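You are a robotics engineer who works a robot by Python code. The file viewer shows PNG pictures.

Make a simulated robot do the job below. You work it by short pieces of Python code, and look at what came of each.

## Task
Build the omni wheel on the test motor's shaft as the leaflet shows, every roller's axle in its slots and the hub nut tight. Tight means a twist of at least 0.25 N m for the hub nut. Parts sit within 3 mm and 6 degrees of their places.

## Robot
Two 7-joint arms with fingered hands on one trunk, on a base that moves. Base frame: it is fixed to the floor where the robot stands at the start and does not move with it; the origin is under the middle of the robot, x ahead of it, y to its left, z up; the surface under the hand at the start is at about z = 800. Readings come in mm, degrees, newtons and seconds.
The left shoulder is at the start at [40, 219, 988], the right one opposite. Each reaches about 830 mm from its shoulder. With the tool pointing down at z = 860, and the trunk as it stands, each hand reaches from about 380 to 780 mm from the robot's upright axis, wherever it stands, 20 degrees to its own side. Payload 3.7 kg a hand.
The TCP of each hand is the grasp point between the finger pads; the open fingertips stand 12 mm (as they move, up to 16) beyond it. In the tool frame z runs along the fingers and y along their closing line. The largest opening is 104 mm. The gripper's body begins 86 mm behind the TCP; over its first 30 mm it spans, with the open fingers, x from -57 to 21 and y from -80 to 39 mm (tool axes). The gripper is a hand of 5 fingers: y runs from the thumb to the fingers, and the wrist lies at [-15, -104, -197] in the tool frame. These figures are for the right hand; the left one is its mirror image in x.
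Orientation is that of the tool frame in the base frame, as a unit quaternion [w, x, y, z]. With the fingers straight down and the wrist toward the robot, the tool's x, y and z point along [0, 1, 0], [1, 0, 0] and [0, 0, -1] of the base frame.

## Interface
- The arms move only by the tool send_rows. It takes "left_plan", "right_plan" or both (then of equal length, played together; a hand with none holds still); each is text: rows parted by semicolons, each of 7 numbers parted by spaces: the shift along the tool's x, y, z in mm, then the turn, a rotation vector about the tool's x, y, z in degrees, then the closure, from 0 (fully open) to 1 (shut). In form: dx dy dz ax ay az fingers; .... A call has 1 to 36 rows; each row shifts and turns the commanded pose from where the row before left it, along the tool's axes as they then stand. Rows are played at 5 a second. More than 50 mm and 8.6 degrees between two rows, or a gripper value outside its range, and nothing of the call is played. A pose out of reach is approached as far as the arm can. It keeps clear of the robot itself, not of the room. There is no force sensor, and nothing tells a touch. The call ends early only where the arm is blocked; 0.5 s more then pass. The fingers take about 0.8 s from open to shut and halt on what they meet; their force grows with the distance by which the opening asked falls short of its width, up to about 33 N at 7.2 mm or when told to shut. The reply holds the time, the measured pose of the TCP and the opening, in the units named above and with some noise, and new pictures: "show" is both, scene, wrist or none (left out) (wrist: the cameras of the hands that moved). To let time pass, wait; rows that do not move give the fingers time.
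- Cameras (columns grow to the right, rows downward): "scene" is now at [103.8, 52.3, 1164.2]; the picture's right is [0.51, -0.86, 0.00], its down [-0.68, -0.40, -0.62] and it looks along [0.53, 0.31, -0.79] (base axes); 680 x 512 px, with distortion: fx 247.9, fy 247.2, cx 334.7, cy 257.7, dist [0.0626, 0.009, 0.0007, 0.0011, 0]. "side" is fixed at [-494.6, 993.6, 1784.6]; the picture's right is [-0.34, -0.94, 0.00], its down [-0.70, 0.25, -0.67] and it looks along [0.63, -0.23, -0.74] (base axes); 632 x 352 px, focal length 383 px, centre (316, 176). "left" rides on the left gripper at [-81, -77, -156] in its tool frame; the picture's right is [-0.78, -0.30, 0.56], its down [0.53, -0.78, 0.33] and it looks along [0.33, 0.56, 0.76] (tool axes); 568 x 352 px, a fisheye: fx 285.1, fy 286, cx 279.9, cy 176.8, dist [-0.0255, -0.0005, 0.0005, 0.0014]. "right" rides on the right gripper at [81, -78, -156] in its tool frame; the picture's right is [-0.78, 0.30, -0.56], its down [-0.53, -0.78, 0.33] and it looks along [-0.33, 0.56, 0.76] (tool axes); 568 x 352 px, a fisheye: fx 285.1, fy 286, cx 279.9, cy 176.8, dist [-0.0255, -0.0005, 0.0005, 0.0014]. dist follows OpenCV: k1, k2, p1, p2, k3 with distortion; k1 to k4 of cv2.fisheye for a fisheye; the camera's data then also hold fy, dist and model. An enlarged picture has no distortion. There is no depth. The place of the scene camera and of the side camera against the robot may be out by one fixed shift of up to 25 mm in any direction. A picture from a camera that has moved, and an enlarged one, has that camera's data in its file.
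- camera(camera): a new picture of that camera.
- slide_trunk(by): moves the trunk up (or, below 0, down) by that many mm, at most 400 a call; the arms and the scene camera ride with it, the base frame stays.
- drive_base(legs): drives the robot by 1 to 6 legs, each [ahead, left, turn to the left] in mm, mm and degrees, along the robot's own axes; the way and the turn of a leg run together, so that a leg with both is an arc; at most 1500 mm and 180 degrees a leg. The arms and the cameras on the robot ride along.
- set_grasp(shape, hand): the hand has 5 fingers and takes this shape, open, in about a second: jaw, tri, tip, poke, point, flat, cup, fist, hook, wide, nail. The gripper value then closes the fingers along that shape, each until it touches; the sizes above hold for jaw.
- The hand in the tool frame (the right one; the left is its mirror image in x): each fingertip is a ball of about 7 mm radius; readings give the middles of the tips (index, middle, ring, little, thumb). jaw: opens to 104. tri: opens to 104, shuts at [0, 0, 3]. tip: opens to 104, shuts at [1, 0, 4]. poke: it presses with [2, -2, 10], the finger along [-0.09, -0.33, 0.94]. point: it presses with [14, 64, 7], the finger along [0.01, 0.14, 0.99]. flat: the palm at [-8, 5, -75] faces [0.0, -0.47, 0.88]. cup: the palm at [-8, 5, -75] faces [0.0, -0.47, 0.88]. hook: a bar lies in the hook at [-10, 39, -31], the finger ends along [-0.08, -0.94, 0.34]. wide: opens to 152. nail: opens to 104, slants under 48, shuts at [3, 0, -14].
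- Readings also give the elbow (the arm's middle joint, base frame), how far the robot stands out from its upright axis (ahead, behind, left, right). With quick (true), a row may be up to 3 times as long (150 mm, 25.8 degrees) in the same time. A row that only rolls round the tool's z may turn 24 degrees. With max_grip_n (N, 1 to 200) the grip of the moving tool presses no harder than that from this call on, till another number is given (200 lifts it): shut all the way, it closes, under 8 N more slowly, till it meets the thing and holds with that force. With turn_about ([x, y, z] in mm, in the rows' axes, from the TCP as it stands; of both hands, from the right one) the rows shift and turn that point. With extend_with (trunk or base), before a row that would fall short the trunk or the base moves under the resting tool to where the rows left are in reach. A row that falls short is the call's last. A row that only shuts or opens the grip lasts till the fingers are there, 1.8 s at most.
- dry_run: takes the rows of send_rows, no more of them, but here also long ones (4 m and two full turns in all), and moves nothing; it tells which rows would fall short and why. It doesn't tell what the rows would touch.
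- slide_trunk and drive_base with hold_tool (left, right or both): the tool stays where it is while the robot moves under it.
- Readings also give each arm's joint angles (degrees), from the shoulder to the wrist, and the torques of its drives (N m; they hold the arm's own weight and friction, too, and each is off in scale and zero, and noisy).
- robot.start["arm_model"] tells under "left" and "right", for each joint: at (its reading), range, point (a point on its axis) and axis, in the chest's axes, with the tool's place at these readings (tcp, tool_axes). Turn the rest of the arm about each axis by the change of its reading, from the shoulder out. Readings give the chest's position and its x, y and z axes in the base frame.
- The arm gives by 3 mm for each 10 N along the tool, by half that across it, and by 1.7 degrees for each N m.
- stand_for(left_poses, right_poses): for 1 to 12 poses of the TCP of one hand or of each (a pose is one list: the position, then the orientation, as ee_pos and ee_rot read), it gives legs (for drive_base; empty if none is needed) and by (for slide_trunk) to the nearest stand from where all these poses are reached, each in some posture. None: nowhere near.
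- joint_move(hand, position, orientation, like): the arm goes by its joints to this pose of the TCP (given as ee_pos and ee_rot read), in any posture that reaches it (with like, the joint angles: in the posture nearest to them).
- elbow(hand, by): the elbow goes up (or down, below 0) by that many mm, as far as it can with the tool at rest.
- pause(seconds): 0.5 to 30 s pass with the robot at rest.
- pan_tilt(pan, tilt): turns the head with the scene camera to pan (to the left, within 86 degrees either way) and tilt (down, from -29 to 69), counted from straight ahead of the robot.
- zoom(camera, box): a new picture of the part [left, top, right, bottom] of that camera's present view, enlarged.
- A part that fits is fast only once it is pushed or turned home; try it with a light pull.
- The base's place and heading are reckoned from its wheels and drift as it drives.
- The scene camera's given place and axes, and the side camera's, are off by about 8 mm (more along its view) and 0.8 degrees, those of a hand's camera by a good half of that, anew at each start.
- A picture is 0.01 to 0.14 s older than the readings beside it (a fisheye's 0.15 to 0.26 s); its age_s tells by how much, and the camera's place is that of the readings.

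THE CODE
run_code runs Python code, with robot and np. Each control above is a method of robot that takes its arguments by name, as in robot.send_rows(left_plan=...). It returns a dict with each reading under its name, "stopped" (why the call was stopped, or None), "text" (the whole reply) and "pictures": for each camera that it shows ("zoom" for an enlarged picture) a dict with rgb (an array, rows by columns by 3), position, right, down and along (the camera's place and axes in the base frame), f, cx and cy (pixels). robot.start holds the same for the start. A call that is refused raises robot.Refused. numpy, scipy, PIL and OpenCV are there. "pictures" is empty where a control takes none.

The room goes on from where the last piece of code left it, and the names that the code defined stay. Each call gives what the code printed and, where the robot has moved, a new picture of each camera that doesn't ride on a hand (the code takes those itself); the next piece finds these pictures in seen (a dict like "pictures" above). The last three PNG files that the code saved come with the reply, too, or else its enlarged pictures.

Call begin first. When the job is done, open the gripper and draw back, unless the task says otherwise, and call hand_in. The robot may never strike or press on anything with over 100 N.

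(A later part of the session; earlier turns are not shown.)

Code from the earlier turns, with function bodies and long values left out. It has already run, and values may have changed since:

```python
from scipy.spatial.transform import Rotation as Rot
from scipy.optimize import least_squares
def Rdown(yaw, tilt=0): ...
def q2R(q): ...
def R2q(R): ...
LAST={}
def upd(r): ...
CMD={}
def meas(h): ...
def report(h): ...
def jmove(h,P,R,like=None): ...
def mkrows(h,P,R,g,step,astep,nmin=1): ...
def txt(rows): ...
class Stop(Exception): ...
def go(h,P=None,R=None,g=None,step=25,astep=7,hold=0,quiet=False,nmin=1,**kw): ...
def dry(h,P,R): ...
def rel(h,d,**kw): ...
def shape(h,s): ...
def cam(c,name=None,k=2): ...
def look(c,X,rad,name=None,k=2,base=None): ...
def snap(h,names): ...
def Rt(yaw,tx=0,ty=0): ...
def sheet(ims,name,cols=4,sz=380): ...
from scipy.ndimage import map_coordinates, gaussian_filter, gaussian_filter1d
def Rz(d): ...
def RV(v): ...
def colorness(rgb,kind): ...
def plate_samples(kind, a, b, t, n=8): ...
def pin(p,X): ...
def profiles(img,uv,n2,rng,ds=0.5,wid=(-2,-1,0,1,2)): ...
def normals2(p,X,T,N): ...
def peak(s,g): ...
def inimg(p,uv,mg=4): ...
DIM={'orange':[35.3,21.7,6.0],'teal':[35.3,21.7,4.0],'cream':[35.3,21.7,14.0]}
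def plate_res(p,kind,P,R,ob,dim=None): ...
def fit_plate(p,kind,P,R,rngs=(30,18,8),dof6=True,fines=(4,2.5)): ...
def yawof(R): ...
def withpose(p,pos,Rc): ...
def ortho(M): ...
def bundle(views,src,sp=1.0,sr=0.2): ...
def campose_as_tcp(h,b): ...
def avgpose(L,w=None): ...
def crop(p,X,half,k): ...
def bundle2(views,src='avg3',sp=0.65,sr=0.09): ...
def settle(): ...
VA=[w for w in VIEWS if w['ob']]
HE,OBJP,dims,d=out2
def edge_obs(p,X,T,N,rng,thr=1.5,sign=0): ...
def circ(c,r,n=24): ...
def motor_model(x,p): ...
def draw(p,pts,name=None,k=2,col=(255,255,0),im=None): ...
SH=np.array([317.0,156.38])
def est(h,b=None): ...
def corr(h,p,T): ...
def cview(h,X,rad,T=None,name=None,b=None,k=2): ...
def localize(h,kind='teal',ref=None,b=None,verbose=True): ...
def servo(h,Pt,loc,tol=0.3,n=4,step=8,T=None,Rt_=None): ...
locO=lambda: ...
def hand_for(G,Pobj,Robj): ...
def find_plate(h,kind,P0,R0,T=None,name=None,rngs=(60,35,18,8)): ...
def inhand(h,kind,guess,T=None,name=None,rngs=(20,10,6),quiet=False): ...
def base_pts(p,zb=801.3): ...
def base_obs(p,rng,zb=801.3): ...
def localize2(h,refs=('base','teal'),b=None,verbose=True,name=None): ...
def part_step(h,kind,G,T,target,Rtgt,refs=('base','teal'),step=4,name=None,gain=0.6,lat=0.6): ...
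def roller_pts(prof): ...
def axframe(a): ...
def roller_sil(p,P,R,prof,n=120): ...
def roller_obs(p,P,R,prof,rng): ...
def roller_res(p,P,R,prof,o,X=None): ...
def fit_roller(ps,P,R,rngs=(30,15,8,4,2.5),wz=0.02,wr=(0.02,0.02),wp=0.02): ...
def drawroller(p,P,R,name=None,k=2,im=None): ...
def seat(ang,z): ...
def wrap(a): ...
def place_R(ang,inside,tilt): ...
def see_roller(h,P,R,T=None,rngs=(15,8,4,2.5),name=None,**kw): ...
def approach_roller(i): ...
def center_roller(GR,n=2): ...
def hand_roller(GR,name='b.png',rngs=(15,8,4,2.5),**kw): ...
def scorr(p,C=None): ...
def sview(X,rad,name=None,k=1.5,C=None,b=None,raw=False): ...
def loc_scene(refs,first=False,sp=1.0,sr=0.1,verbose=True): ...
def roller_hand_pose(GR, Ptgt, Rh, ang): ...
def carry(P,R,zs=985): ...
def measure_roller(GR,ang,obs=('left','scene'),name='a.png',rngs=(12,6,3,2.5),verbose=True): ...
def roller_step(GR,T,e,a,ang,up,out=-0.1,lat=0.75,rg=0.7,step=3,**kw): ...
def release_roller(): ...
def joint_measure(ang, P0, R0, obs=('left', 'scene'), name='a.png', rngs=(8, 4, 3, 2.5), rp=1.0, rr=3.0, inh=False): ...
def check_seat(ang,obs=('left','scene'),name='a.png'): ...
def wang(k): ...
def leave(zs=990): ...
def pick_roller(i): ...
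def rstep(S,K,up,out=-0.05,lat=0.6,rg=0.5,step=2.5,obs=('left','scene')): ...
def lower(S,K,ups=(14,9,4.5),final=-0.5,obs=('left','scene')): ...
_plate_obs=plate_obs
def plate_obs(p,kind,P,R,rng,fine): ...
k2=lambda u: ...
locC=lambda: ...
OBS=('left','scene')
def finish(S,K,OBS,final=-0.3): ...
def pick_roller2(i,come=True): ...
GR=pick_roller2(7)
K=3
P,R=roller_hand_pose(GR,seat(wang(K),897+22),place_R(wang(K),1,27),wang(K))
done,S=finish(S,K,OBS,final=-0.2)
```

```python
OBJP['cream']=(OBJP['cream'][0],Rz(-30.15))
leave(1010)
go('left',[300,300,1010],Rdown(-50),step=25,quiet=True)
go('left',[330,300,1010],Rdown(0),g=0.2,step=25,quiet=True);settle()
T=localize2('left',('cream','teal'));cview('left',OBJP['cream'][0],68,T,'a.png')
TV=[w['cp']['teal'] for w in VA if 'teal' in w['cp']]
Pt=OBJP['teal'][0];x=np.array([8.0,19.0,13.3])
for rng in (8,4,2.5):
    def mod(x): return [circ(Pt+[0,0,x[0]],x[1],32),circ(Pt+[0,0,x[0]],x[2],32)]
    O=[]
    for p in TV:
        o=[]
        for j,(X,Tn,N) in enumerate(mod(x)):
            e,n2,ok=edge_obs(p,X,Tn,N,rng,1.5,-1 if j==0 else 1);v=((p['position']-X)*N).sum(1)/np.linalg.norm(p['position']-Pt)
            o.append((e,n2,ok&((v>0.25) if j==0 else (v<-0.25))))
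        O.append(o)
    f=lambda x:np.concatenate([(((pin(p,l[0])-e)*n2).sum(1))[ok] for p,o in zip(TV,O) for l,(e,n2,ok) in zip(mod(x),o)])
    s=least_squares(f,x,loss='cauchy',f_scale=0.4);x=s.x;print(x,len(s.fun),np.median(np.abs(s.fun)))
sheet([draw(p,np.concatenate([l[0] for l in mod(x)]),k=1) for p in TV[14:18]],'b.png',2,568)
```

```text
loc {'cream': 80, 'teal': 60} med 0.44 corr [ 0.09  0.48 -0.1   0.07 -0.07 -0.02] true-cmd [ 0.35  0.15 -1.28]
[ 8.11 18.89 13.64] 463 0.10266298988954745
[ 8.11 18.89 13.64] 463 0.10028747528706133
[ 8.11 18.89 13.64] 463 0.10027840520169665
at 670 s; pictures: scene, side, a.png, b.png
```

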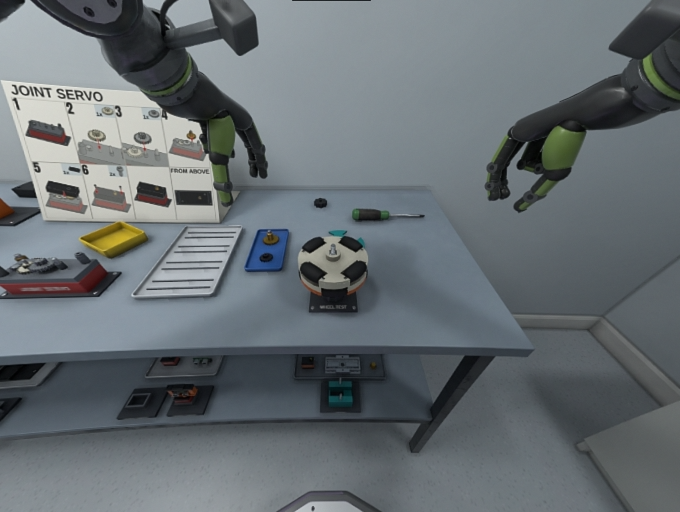

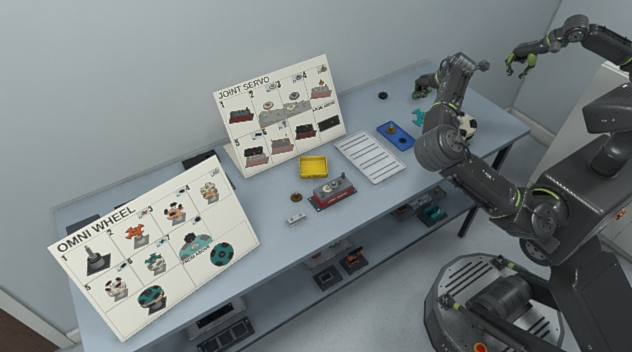

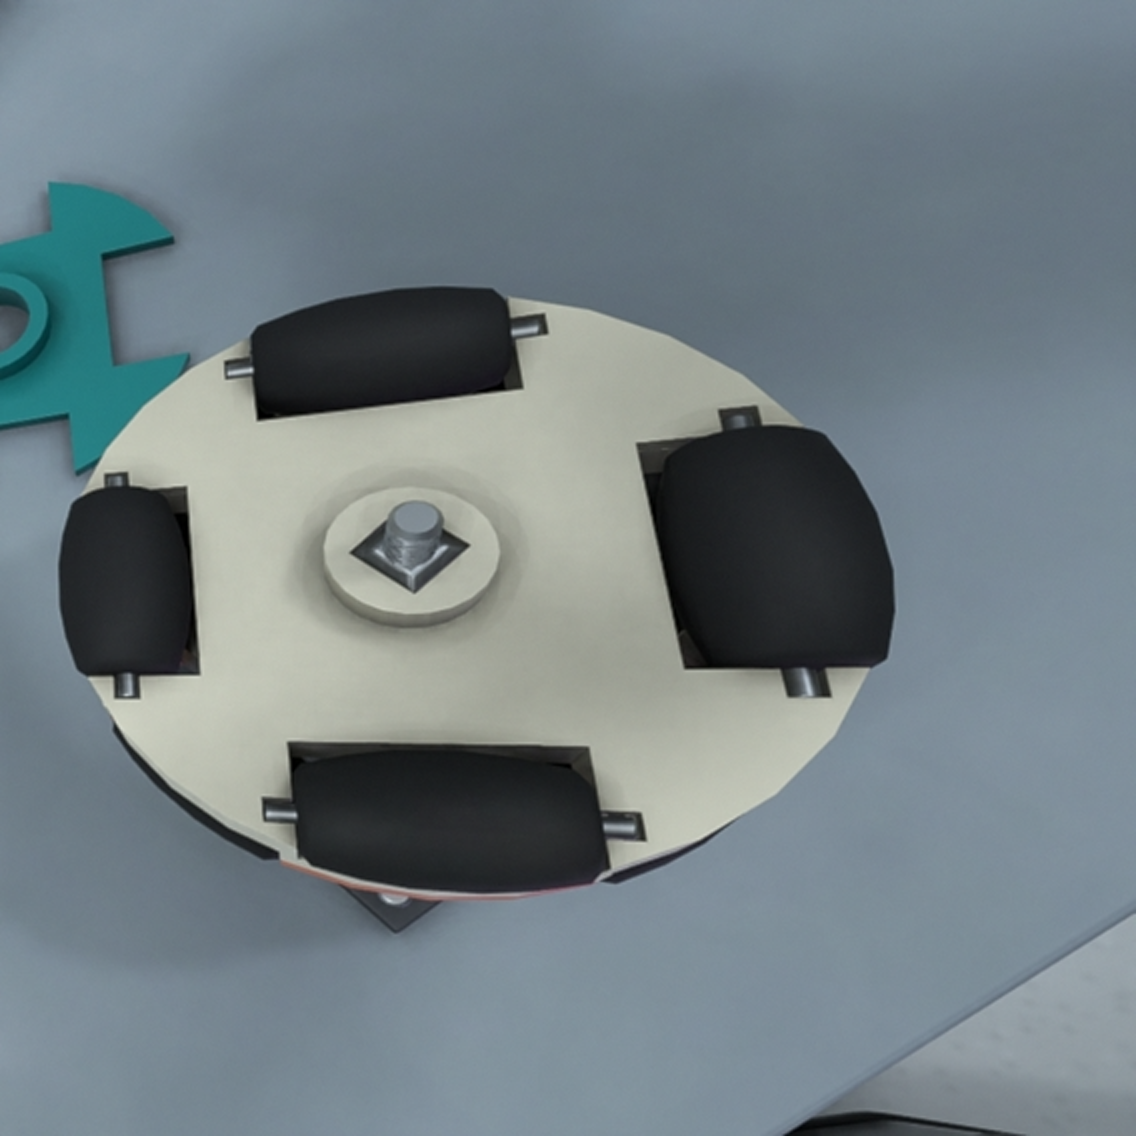

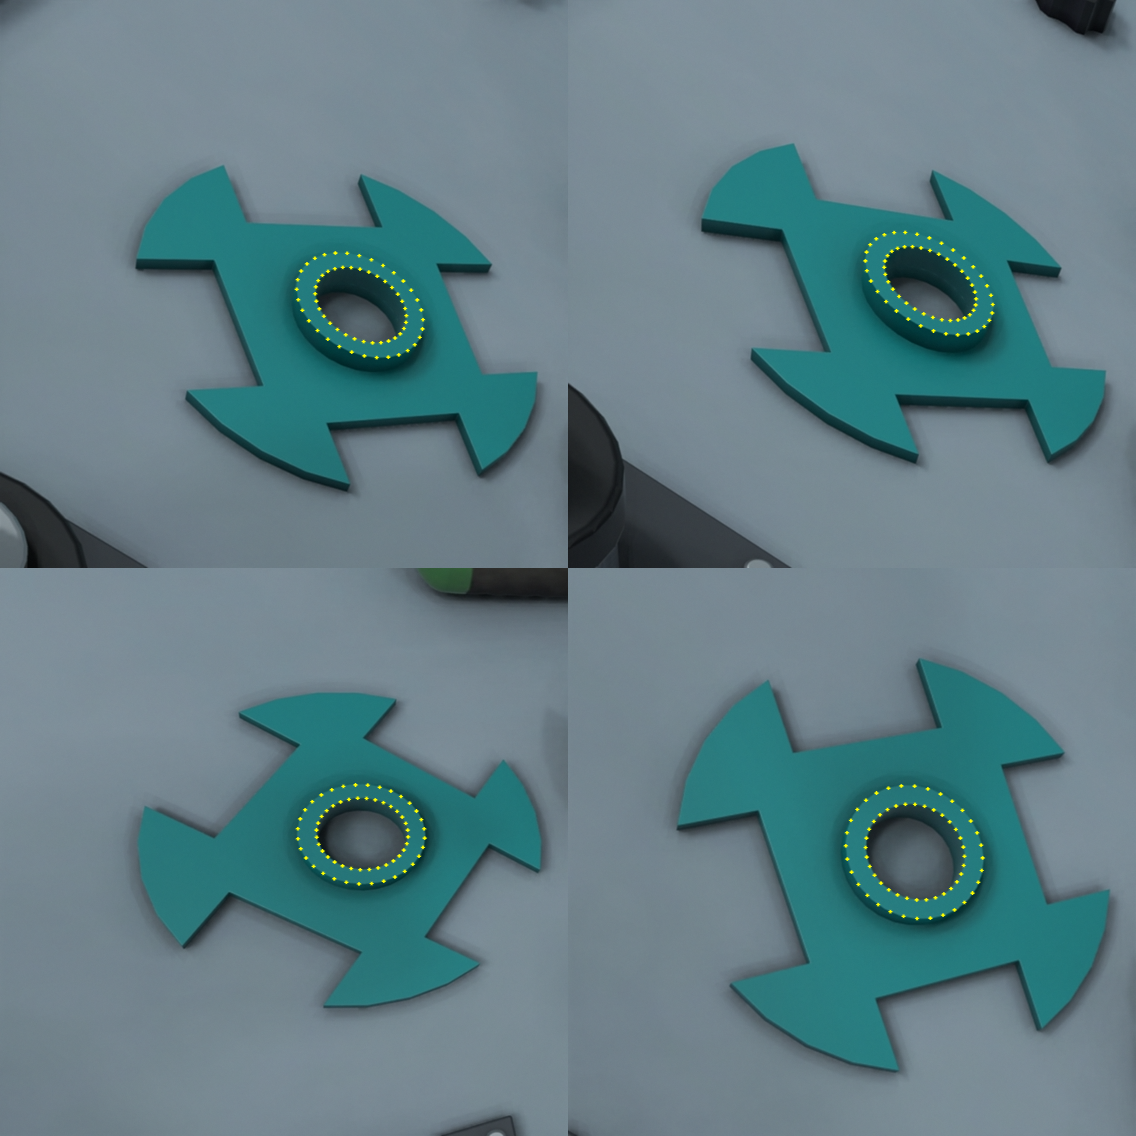

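```python
go('left',[250,420,1010],Rdown(12),g=0.6,step=25,quiet=True)
for yaw in (107.4,17.4):
    print(yaw,dry('right',[*Pt[:2],801],Rdown(yaw))[:330]);print(dry('right',[*SH,897],Rdown(yaw-2.5))[:330])
```

```text
107.4 every row is in reach
right fingertips at the last pose, as now bent (base frame): [[457.0, 189.0, 799.0], [474.0, 195.0, 799.0], [497.0, 176.0, 858.0], [508.0, 178.0, 865.0], [476.0, 158.0, 800.0]]
every row is in reach
right fingertips at the last pose, as now bent (base frame): [[303.0, 171.0, 894.0], [320.0, 177.0, 894.0], [342.0, 157.0, 953.0], [353.0, 158.0, 960.0], [321.0, 139.0, 895.0]]
17.4 every row is in reach
right fingertips at the last pose, as now bent (base frame): [[484.0, 189.0, 798.0], [491.0, 172.0, 798.0], [472.0, 150.0, 857.0], [473.0, 138.0, 865.0], [454.0, 170.0, 799.0]]
every row is in reach
right fingertips at the last pose, as now bent (base frame): [[330.0, 170.0, 894.0], [336.0, 153.0, 894.0], [316.0, 131.0, 953.0], [317.0, 120.0, 960.0], [299.0, 152.0, 895.0]]
at 672 s; pictures: scene, side
```

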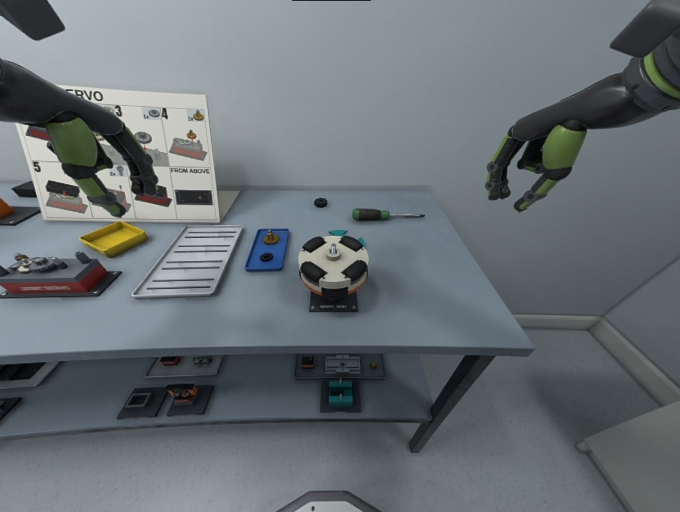

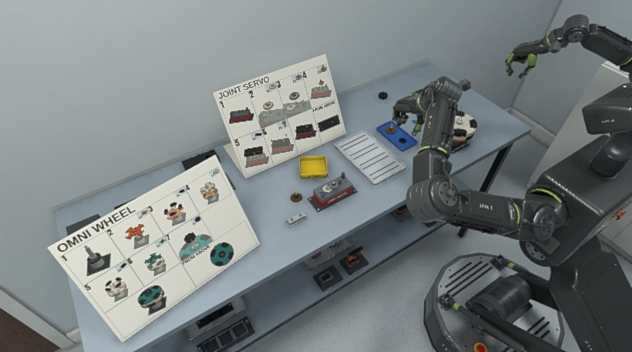

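```python
shape('right','nail')
Rh=Rdown(107.4)
go('right',[450,60,990],Rh,g=0.565,step=30,quiet=True)
tg=np.array([*Pt[:2],800.5])-Rh@[1.5,0.4,0]
go('right',tg+[0,0,120],step=25,quiet=True)
go('right',tg+[0,-1,18],step=15);settle()
locT=lambda:localize2('right',('teal',))
T=locT();print(LAST['right_fingertips'],LAST['right_width'],LAST['right_elbow'])
cview('right',Pt+[0,0,8],55,T,'a.png');sview(Pt+[0,0,20],60,'b.png');
```

```text
right pos [468.2 157.4 831.6] dP [ -5.08 -16.02  13.1 ] dR [-0.58  0.03  0.21] w 44.3 q [ 93.   9. -86.  34. 122. -83. -71.] chest z 990.5
loc {'teal': 39} med 0.26 corr [-0.12 -2.61  2.59  0.06 -0.05  0.  ] true-cmd [ -4.73 -14.89  12.58]
[[0.9, 29.9, -13.9], [-9.4, -3.6, -47.1], [-25.5, -7.1, -54.4], [-36.4, -9.3, -61.8], [0.0, -31.0, -15.4]] 44.3 [265.4, -98.6, 1007.0]
at 681 s; pictures: scene, side, a.png, b.png
```

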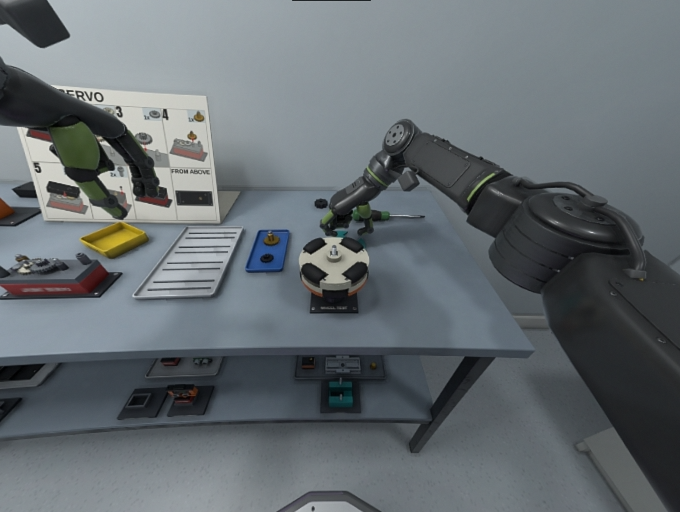

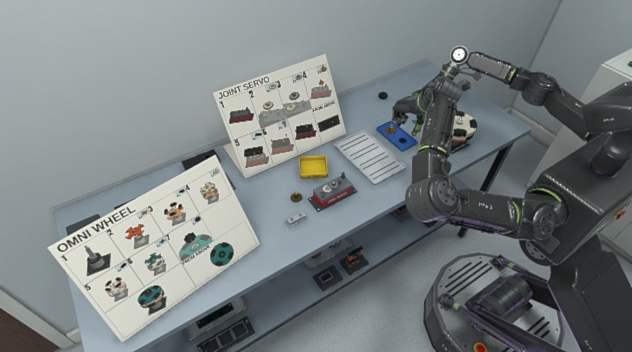

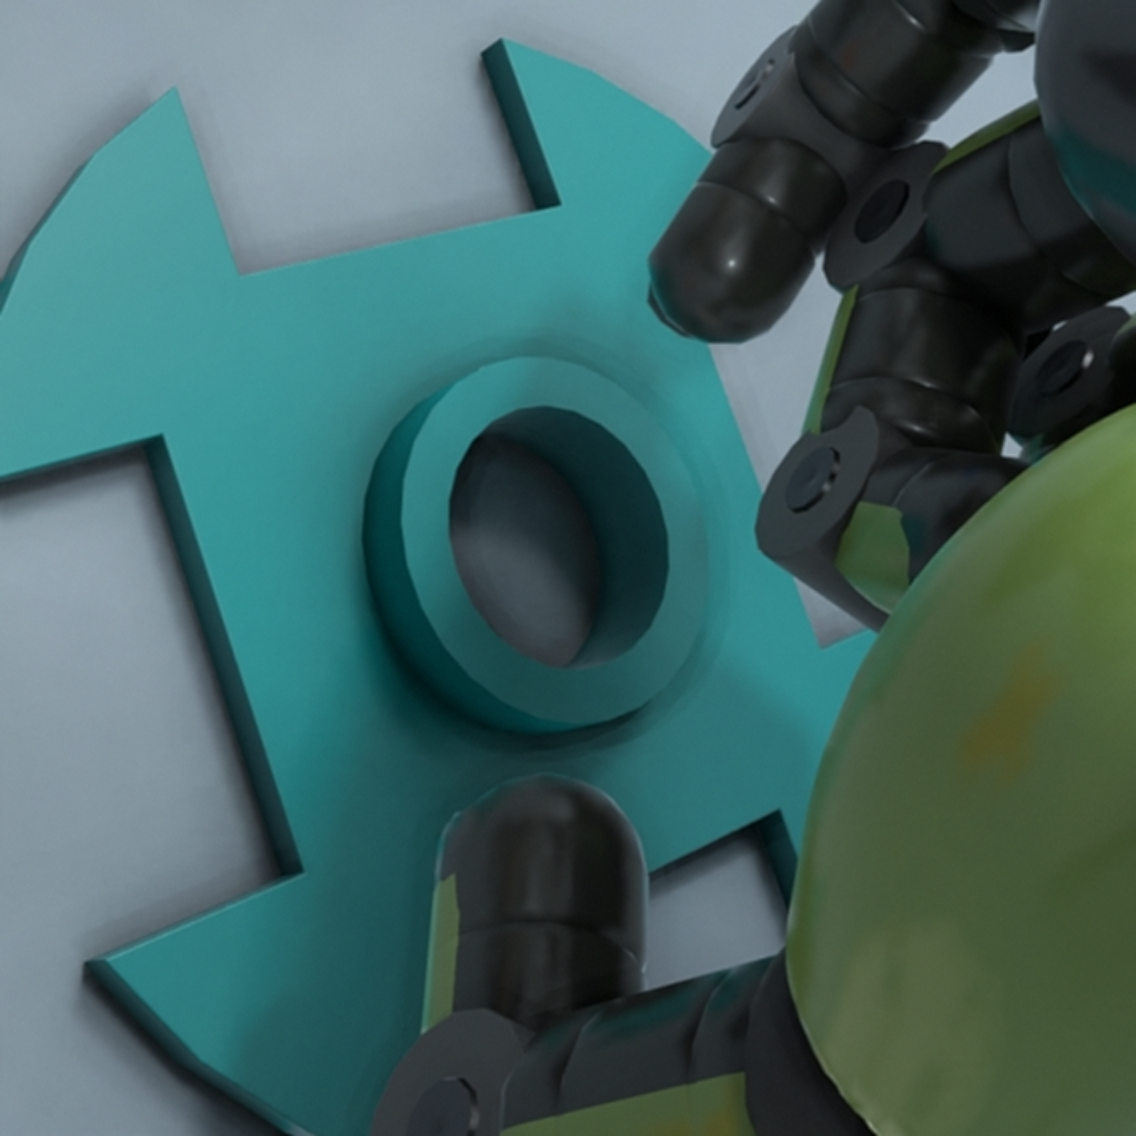

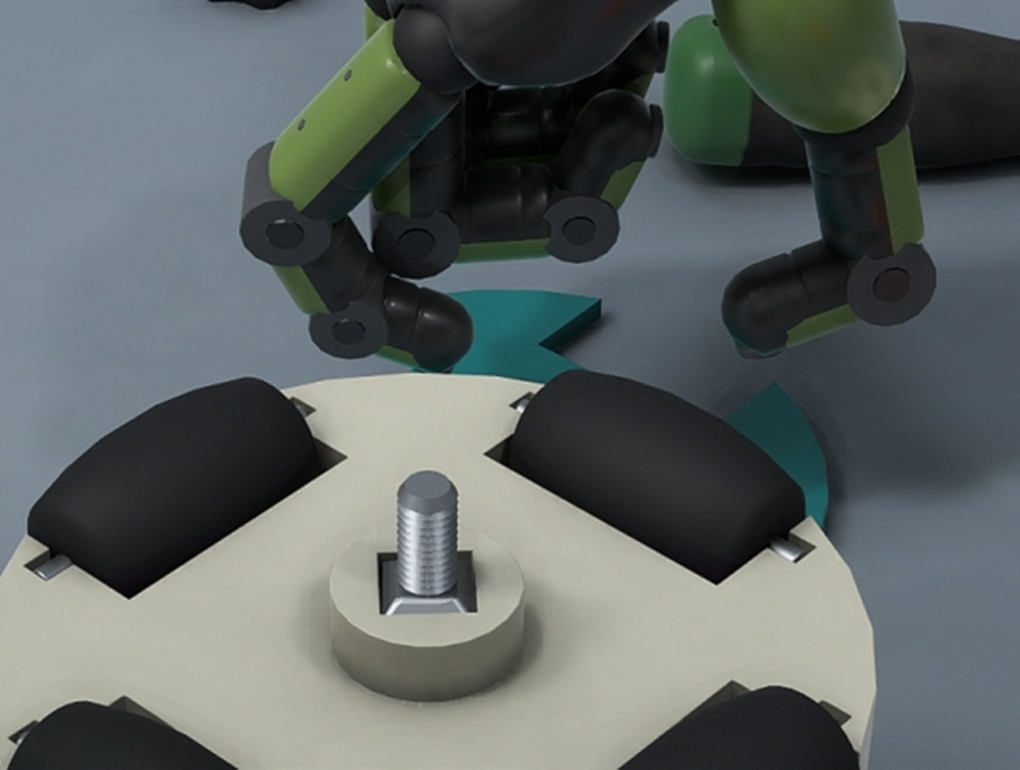

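```python
CMD['right']=(T[0].copy(),CMD['right'][1])
print(dry('right',tg,Rh)[:300])
r=go('right',tg+[0,-1,22],step=6);print(r['text'][:400]);print([k for k in r.keys()])
```

```text
every row is in reach
right fingertips at the last pose, as now bent (base frame): [[462.0, 202.0, 814.0], [482.0, 174.0, 848.0], [498.0, 175.0, 855.0], [509.0, 176.0, 862.0], [480.0, 145.0, 815.0]]
right pos [473.3 171.4 821.9] dP [ 0.02 -2.02 -0.6 ] dR [-0.47  0.04  0.21] w 44.3 q [ 92.   4. -85.  26. 122. -84. -75.] chest z 990.5
time_s: 681.7
left_ee_pos: [251.0, 421.4, 1008.5]
left_ee_rot: [0.001, 0.629, 0.777, 0.0]
left_width: 41.3
left_shape: tri
left_fingertips: [[-8.0, 26.7, 4.6], [9.0, 27.5, 3.7], [24.7, -7.3, -55.9], [36.2, -7.8, -62.0], [-0.1, -29.1, 3.1]]
left_joint angles: [143.3, 58.6, -112.9, 110.9, 95.0, -78.2, 49.5]
left_joint torques: [9.78, -5.91, 5.03, -3.41, -0.61, 0.51, 0.02]
left_elbow: [-89.9, 571.8, 
['stopped', 'text', 'time_s', 'left_ee_pos', 'left_ee_rot', 'left_width', 'left_shape', 'left_fingertips', 'left_joint angles', 'left_joint torques', 'left_elbow', 'right_ee_pos', 'right_ee_rot', 'right_width', 'right_shape', 'right_fingertips', 'right_joint angles', 'right_joint torques', 'right_elbow', "right joints allow a turn about the tool's z of", 'trunk travel left (down, up)', 'robot x, y, heading', 'stands out', 'chest position', 'chest axes', 'head pan, tilt', 'pictures']
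at 682 s; pictures: scene, side
```

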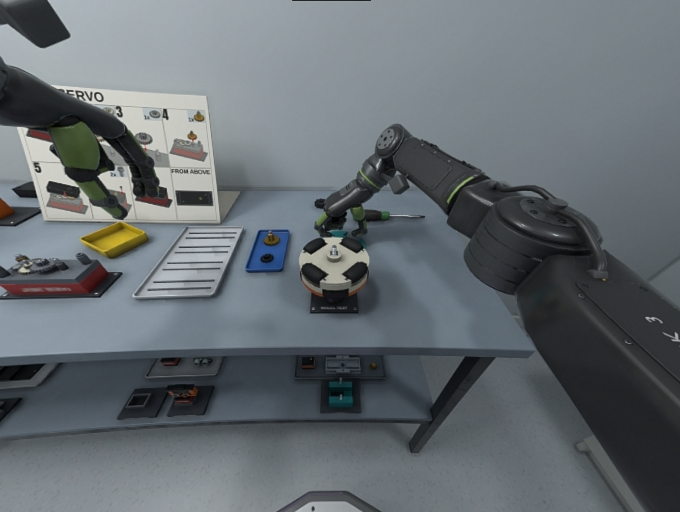

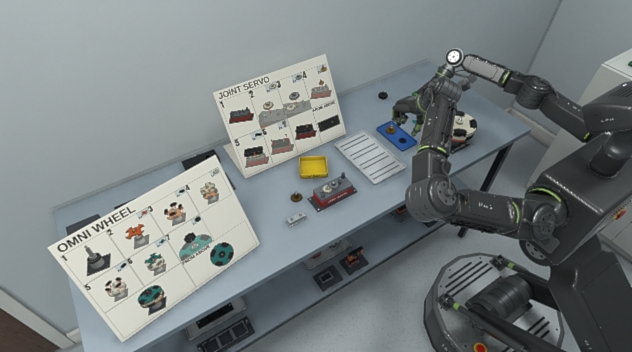

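```python
_go=go
def go(h,P=None,R=None,**kw):
    r=_go(h,P,R,**kw)
    Pm,Rm=meas(h)
    if np.linalg.norm(Pm-CMD[h][0])>8 or np.degrees(Rot.from_matrix(Rm@CMD[h][1].T).magnitude())>3:
        print('OFF TARGET',Pm-CMD[h][0],np.degrees(Rot.from_matrix(Rm@CMD[h][1].T).as_rotvec()),r['text'][:150],r['text'][-300:]);CMD[h]=(Pm,Rm);raise Stop('off target')
    return r
settle();T=locT()
tg=np.array([*Pt[:2],800.5])-Rh@[0.8,0.2,0]
T=servo('right',tg+[0,0,4],locT,T=T,n=2,step=5,tol=0.6,Rt_=Rh)
for k in range(3):
    rel('right',[0,0,-2],step=2,quiet=True);settle();T=locT();print(T[0]-tg,LAST['right_fingertips'][0],LAST['right_fingertips'][4])
cview('right',Pt+[0,0,8],45,T,'a.png');
```

```text
loc {'teal': 41} med 0.2 corr [-0.14  0.33  0.37  0.04 -0.04  0.03] true-cmd [-0.47 -0.67 -0.47]
loc {'teal': 35} med 0.15 corr [ 0.11 -0.2  -0.01  0.01 -0.01  0.02] true-cmd [-0.88  0.49 -0.15]
loc {'teal': 33} med 0.15 corr [ 0.54  0.27 -0.1   0.01 -0.05  0.07] true-cmd [-0.06 -0.03 -1.2 ]
servo err [ 0.82 -0.53 -1.06]
loc {'teal': 33} med 0.1 corr [ 0.52 -0.05 -0.43  0.02 -0.01  0.02] true-cmd [ 0.16  0.08 -1.47]
[ 1.04 -0.41  0.68] [0.9, 29.9, -13.9] [0.0, -31.0, -15.4]
loc {'teal': 35} med 0.16 corr [-0.02  0.5  -0.07 -0.01  0.01  0.02] true-cmd [-0.65  0.31 -1.14]
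[ 0.23 -0.19 -0.99] [0.9, 29.9, -13.9] [0.0, -31.0, -15.4]
loc {'teal': 34} med 0.16 corr [-0.45  0.1  -0.42  0.02 -0.03  0.04] true-cmd [-0.55 -0.11 -0.22]
[ 0.33 -0.61 -2.07] [0.9, 29.9, -13.9] [0.0, -31.0, -15.4]
at 689 s; pictures: scene, side, a.png
```

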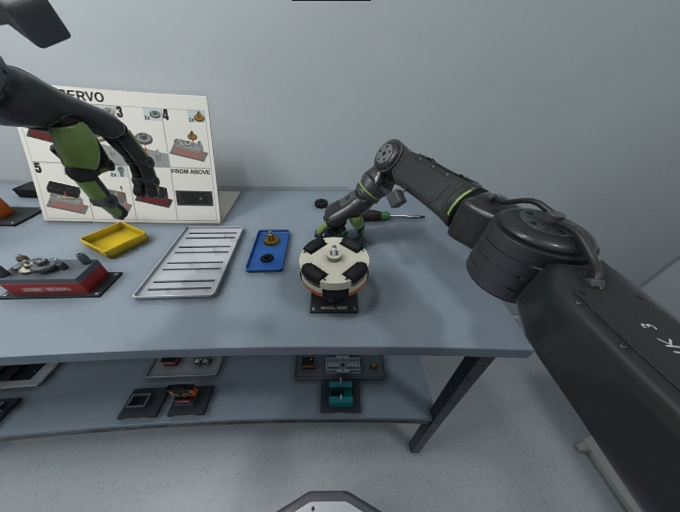

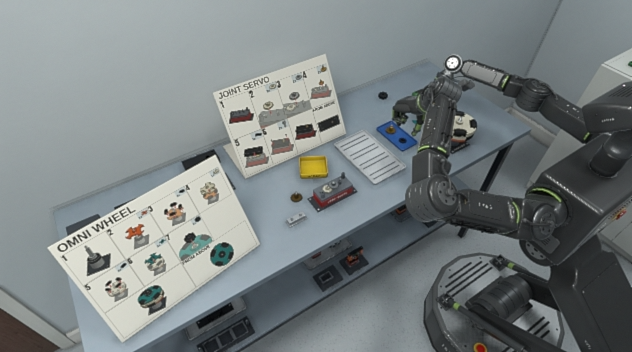

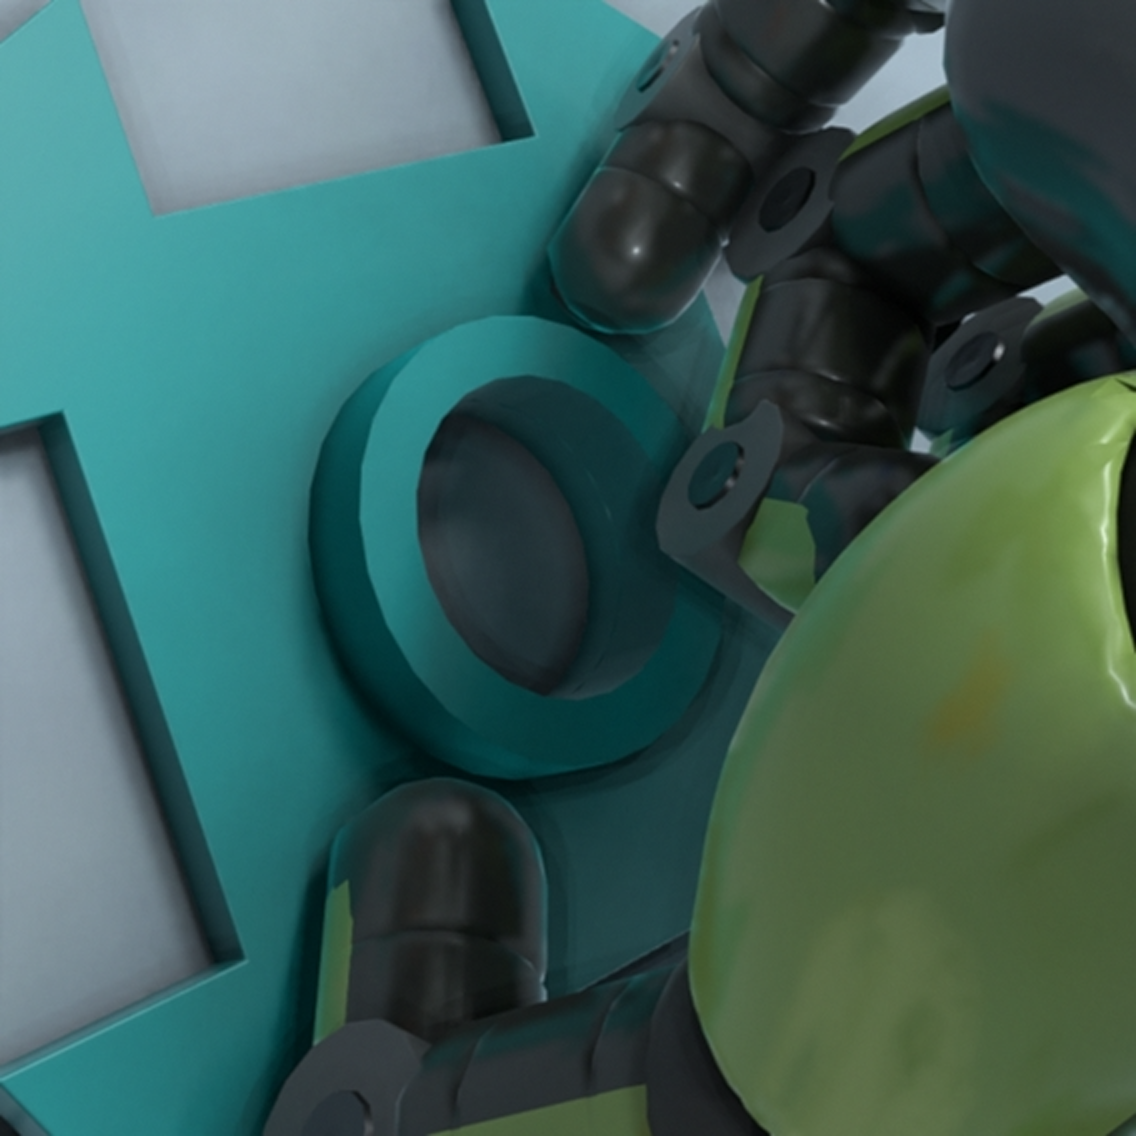

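```python
rel('right',[0,0,-1.2],quiet=True);settle();T=locT();print(T[0]-tg)
go('right',g=1.0,hold=4,max_grip_n=4);print(LAST['right_fingertips'])
G=inhand('right','teal',(T[1].T@(Pt-T[0]),T[1].T@OBJP['teal'][1]),rngs=(16,10,6))
rel('right',[0,0,13],step=3,quiet=True);settle();G=inhand('right','teal',G,name='a.png');print(LAST['right_fingertips'],LAST['right_width'])
```

```text
loc {'teal': 34} med 0.22 corr [-0.01 -0.15 -0.11  0.05 -0.02  0.02] true-cmd [-0.54 -0.17  1.09]
[ 0.34 -0.66 -1.97]
right pos [473.3 172.9 798.6] dP [-0.13 -1.01  1.15] dR [-0.2 -0.1  0.3] w 34.3 q [ 89.   6. -85.  28. 120. -81. -75.] chest z 990.2
[[1.4, 24.1, -14.6], [-8.0, -3.7, -54.0], [-25.2, -6.9, -60.7], [-36.1, -6.9, -67.5], [0.9, -26.1, -15.0]]
in hand [ 0.99 -0.98 -7.46] world [472.52 172.14 805.82] yaw -27.45 tilt [0.25 0.33] n 33 0.28
in hand [ 0.59 -1.07 -6.61] world [473.11 172.71 817.23] yaw -27.77 tilt [0.66 1.61] n 34 0.26
[[2.3, 22.8, -13.5], [-8.6, -3.2, -54.4], [-24.8, -6.1, -62.0], [-37.3, -7.2, -67.8], [1.9, -24.9, -14.9]] 32.6
at 693 s; pictures: scene, side, a.png
```

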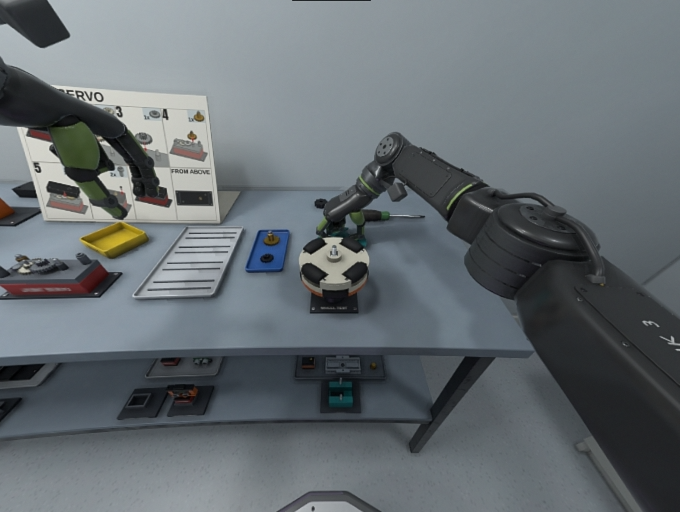

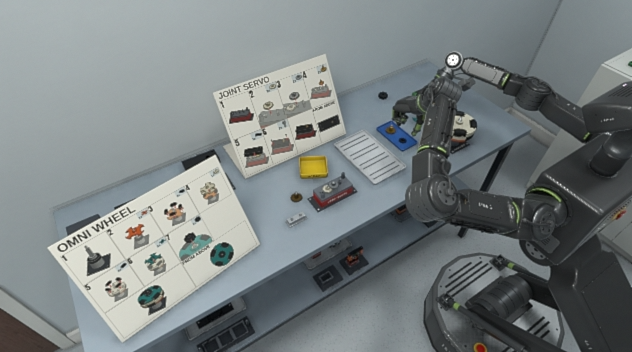

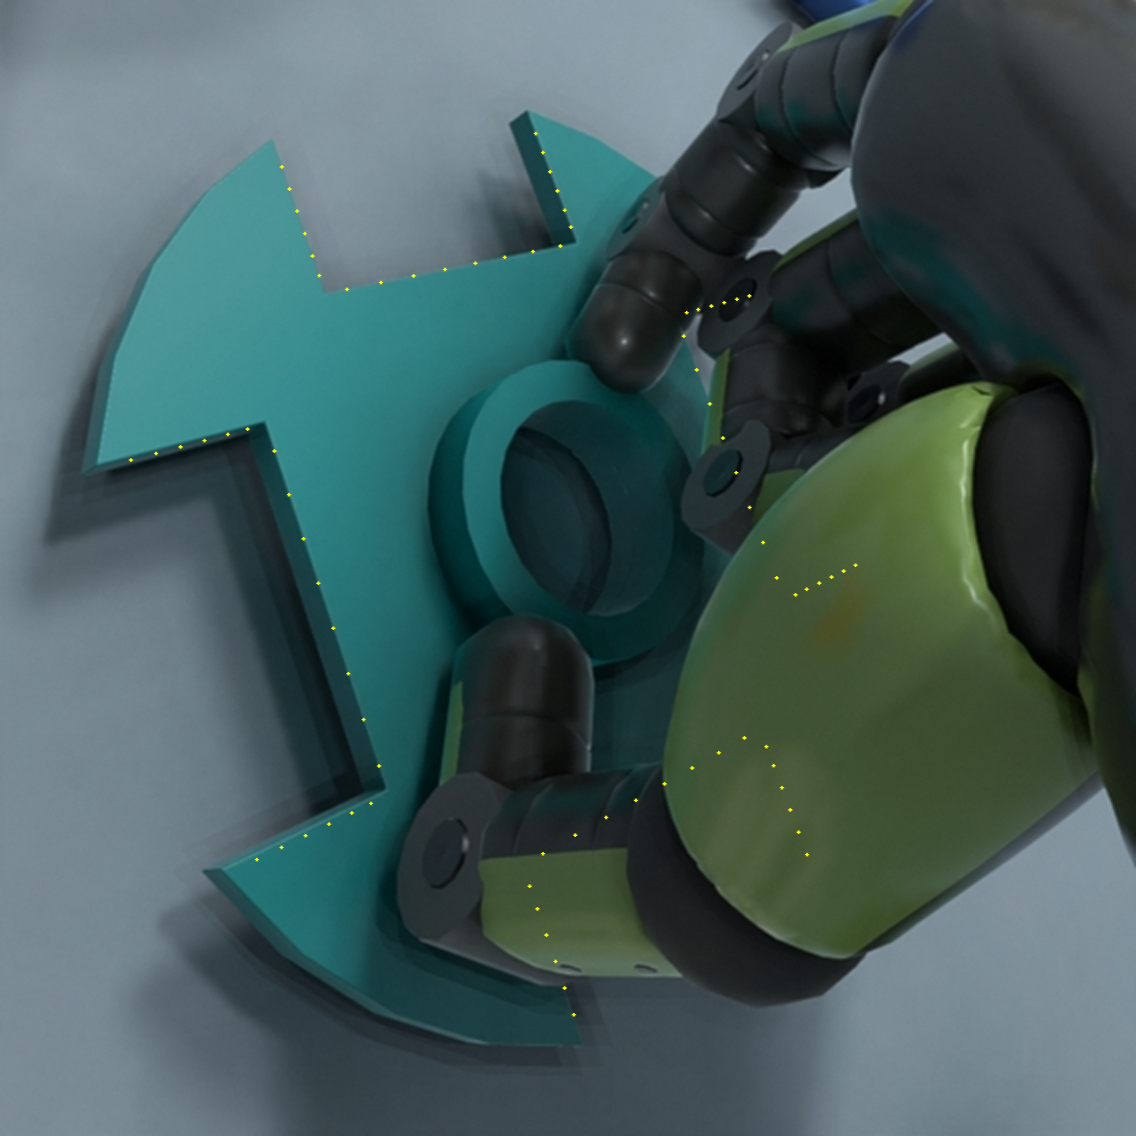

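```python
def teal_feats(p,P,R,rng):
    # returns object-frame points with measured edges: outline (chroma), top edges, ring
    a,b,t=DIM['teal'];X0,Tn,N=plate_samples('teal',a,b,t);out=[]
    for fine in (0,1):
        ob=_plate_obs(p,'teal',P,R,rng,fine)
        if fine and rng>8: continue
        if len(ob)==0: continue
        if not fine and rng<=8: ob=ob[ob[:,1]==1]
        X=X0[ob[:,0].astype(int)].copy();X[:,2]-=t*ob[:,1];out.append((X,ob[:,2:4],ob[:,4:6],np.full(len(X),1.0 if fine or rng>8 else 0.4)))
    if rng<=8:
        for j,r in enumerate((18.89,13.64)):
            X,Tn,N=circ(np.array([0,0,8.11]),r,48);Xw=X@R.T+P;e,n2,ok=edge_obs(p,Xw,Tn@R.T,N@R.T,rng,1.2,-1 if j==0 else 1)
            v=((p['position']-Xw)*(N@R.T)).sum(1)/np.linalg.norm(p['position']-P);ok&=(v>0.15) if j==0 else (np.abs(v)>0.15)
            i=e+(-4 if j==0 else 4)*n2;ok&=map_coordinates(p['col_teal'],[i[:,1],i[:,0]],order=1,mode='nearest')>0.15
            out.append((X[ok],e[ok],n2[ok],np.full(ok.sum(),0.6)))
    return [np.concatenate(z) for z in zip(*out)]
def fit_teal(ps,P,R,rngs=(20,12,6,4,2.5)):
    P=np.array(P,float)
    for rng in rngs:
        O=[teal_feats(p,P,R,rng) for p in ps]
        f=lambda x:np.concatenate([((pin(p,o[0]@(RV(x[3:])@R).T+P+x[:3])-o[1])*o[2]).sum(1)*o[3] for p,o in zip(ps,O)]+[x*[.02,.02,.05,.05,.05,.02]])
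        s=least_squares(f,np.zeros(6),loss='cauchy',f_scale=max(0.35,rng/8));P=P+s.x[:3];R=RV(s.x[3:])@R
    return P,R,int((np.abs(s.fun[:-6])<0.7).sum()),len(s.fun)-6
def teal_pts(P,R): return np.concatenate([plate_samples('teal',*DIM['teal'])[0],circ(np.array([0,0,8.11]),18.89)[0],circ(np.array([0,0,8.11]),13.64)[0]])@R.T+P
def teal_inhand(G,T=None,name=None):
    b=cam('right');T=est('right',b) if T is None else T
    p=cview('right',T[0]+T[1]@G[0],66,T,b=b);P,R,n,nt=fit_teal([p],T[0]+T[1]@G[0],T[1]@G[1])
    if name: draw(p,teal_pts(P,R),name)
    print('in hand',T[1].T@(P-T[0]),'world',P,'yaw',round(yawof(R),2),'tilt',np.degrees(R[:2,2]),n,nt,'w',LAST['right_width'])
    if n<25: raise Stop('teal fit')
    return T[1].T@(P-T[0]),T[1].T@R
G=teal_inhand(G)
for k in range(2):
    for d_ in ([0,0,10],[0,0,-10],[0,-12,0],[0,12,0],[-12,0,0],[12,0,0]): rel('right',d_,step=12,quiet=True)
    upd(robot.pause(seconds=2));G=teal_inhand(G,name='a.png');print(LAST['right_fingertips'][0],LAST['right_fingertips'][4])
```

```text
in hand [ 0.58 -0.88 -6.43] world [473.06 172.89 817.05] yaw -28.27 tilt [-0.07  1.72] 84 87 w 32.6
in hand [ 0.36 -0.53 -5.46] world [475.57 172.45 815.21] yaw -29.1 tilt [ 1.13 -0.63] 85 86 w 32.5
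[2.3, 22.8, -13.5] [2.6, -25.1, -13.6]
in hand [ 0.13 -0.53 -6.38] world [474.36 172.24 816.67] yaw -28.28 tilt [1.25 1.18] 78 86 w 33.0
[2.3, 22.8, -13.5] [0.6, -24.7, -14.7]
at 705 s; pictures: scene, side, a.png
```

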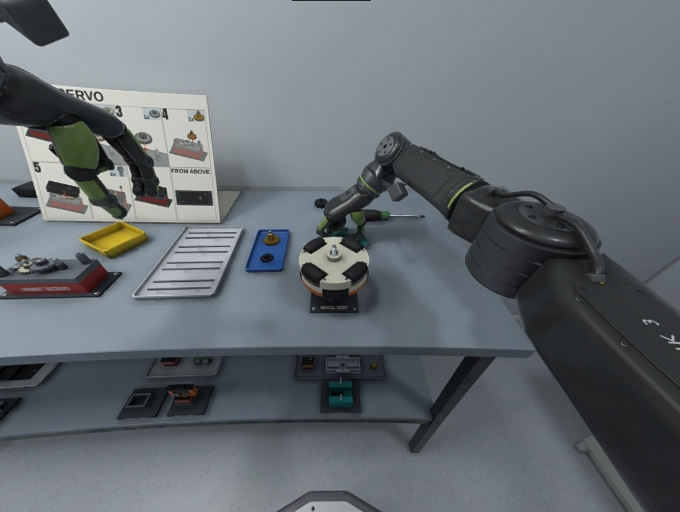

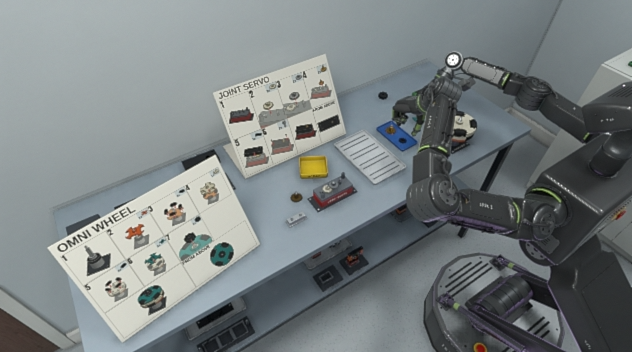

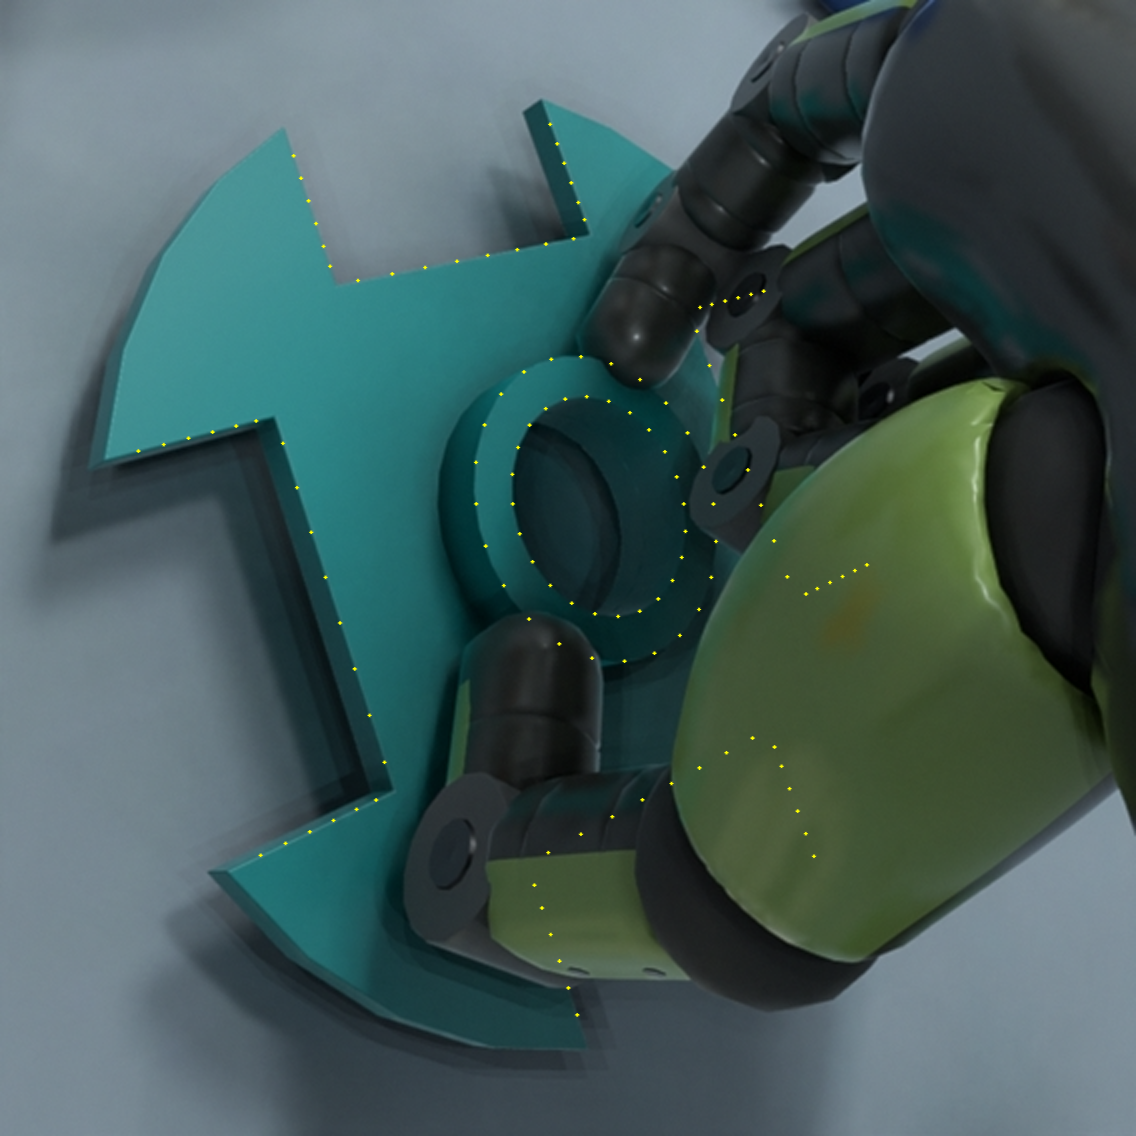

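```python
go('left',[270,340,1000],Rdown(-80),g=0.85,step=25,quiet=True);go('left',[270,330,940],step=25,quiet=True)
c=CMD['right'][0]
go('right',[465,150,830],step=5,quiet=True)
go('right',[440,50,860],step=8,quiet=True)
P,R=hand_for(G,[*SH,940],Rz(-30.15));R=Rdown(107.4-1.9)
go('right',[420,50,P[2]+2],R,step=8,quiet=True);settle();G=teal_inhand(G)
P,R=hand_for(G,[*SH,939],Rz(-30.15))
print(dry('right',P,R)[:60])
go('right',P,R,step=8);settle()
G=teal_inhand(G,name='a.png')
TL=localize2('left',('cream','base'));pl=cview('left',[*SH,915],70,TL,'b.png');ps=sview([*SH,915],70,'c.png')
```

```text
in hand [-0.53  0.12 -4.34] world [420.71  48.14 939.94] yaw -27.95 tilt [ 5.58 -1.01] 69 80 w 32.7
every row is in reach
right fingertips at the last pose, as 
right pos [316.5 155.5 933.5] dP [-0.43 -0.54 -1.14] dR [ 0.05 -0.23  0.48] w 32.7 q [109.  30. -90.  92. 120. -67. -31.] chest z 988.9
in hand [-0.24 -0.22 -4.86] world [316.97 155.22 939.03] yaw -29.8 tilt [0.5  0.31] 71 79 w 32.7
loc {'cream': 31, 'base': 37} med 0.42 corr [ 0.84 -0.66 -1.19 -0.24  0.24 -0.09] true-cmd [ 0.36 -0.69 -2.23]
at 723 s; pictures: scene, side, a.png, b.png, c.png
```

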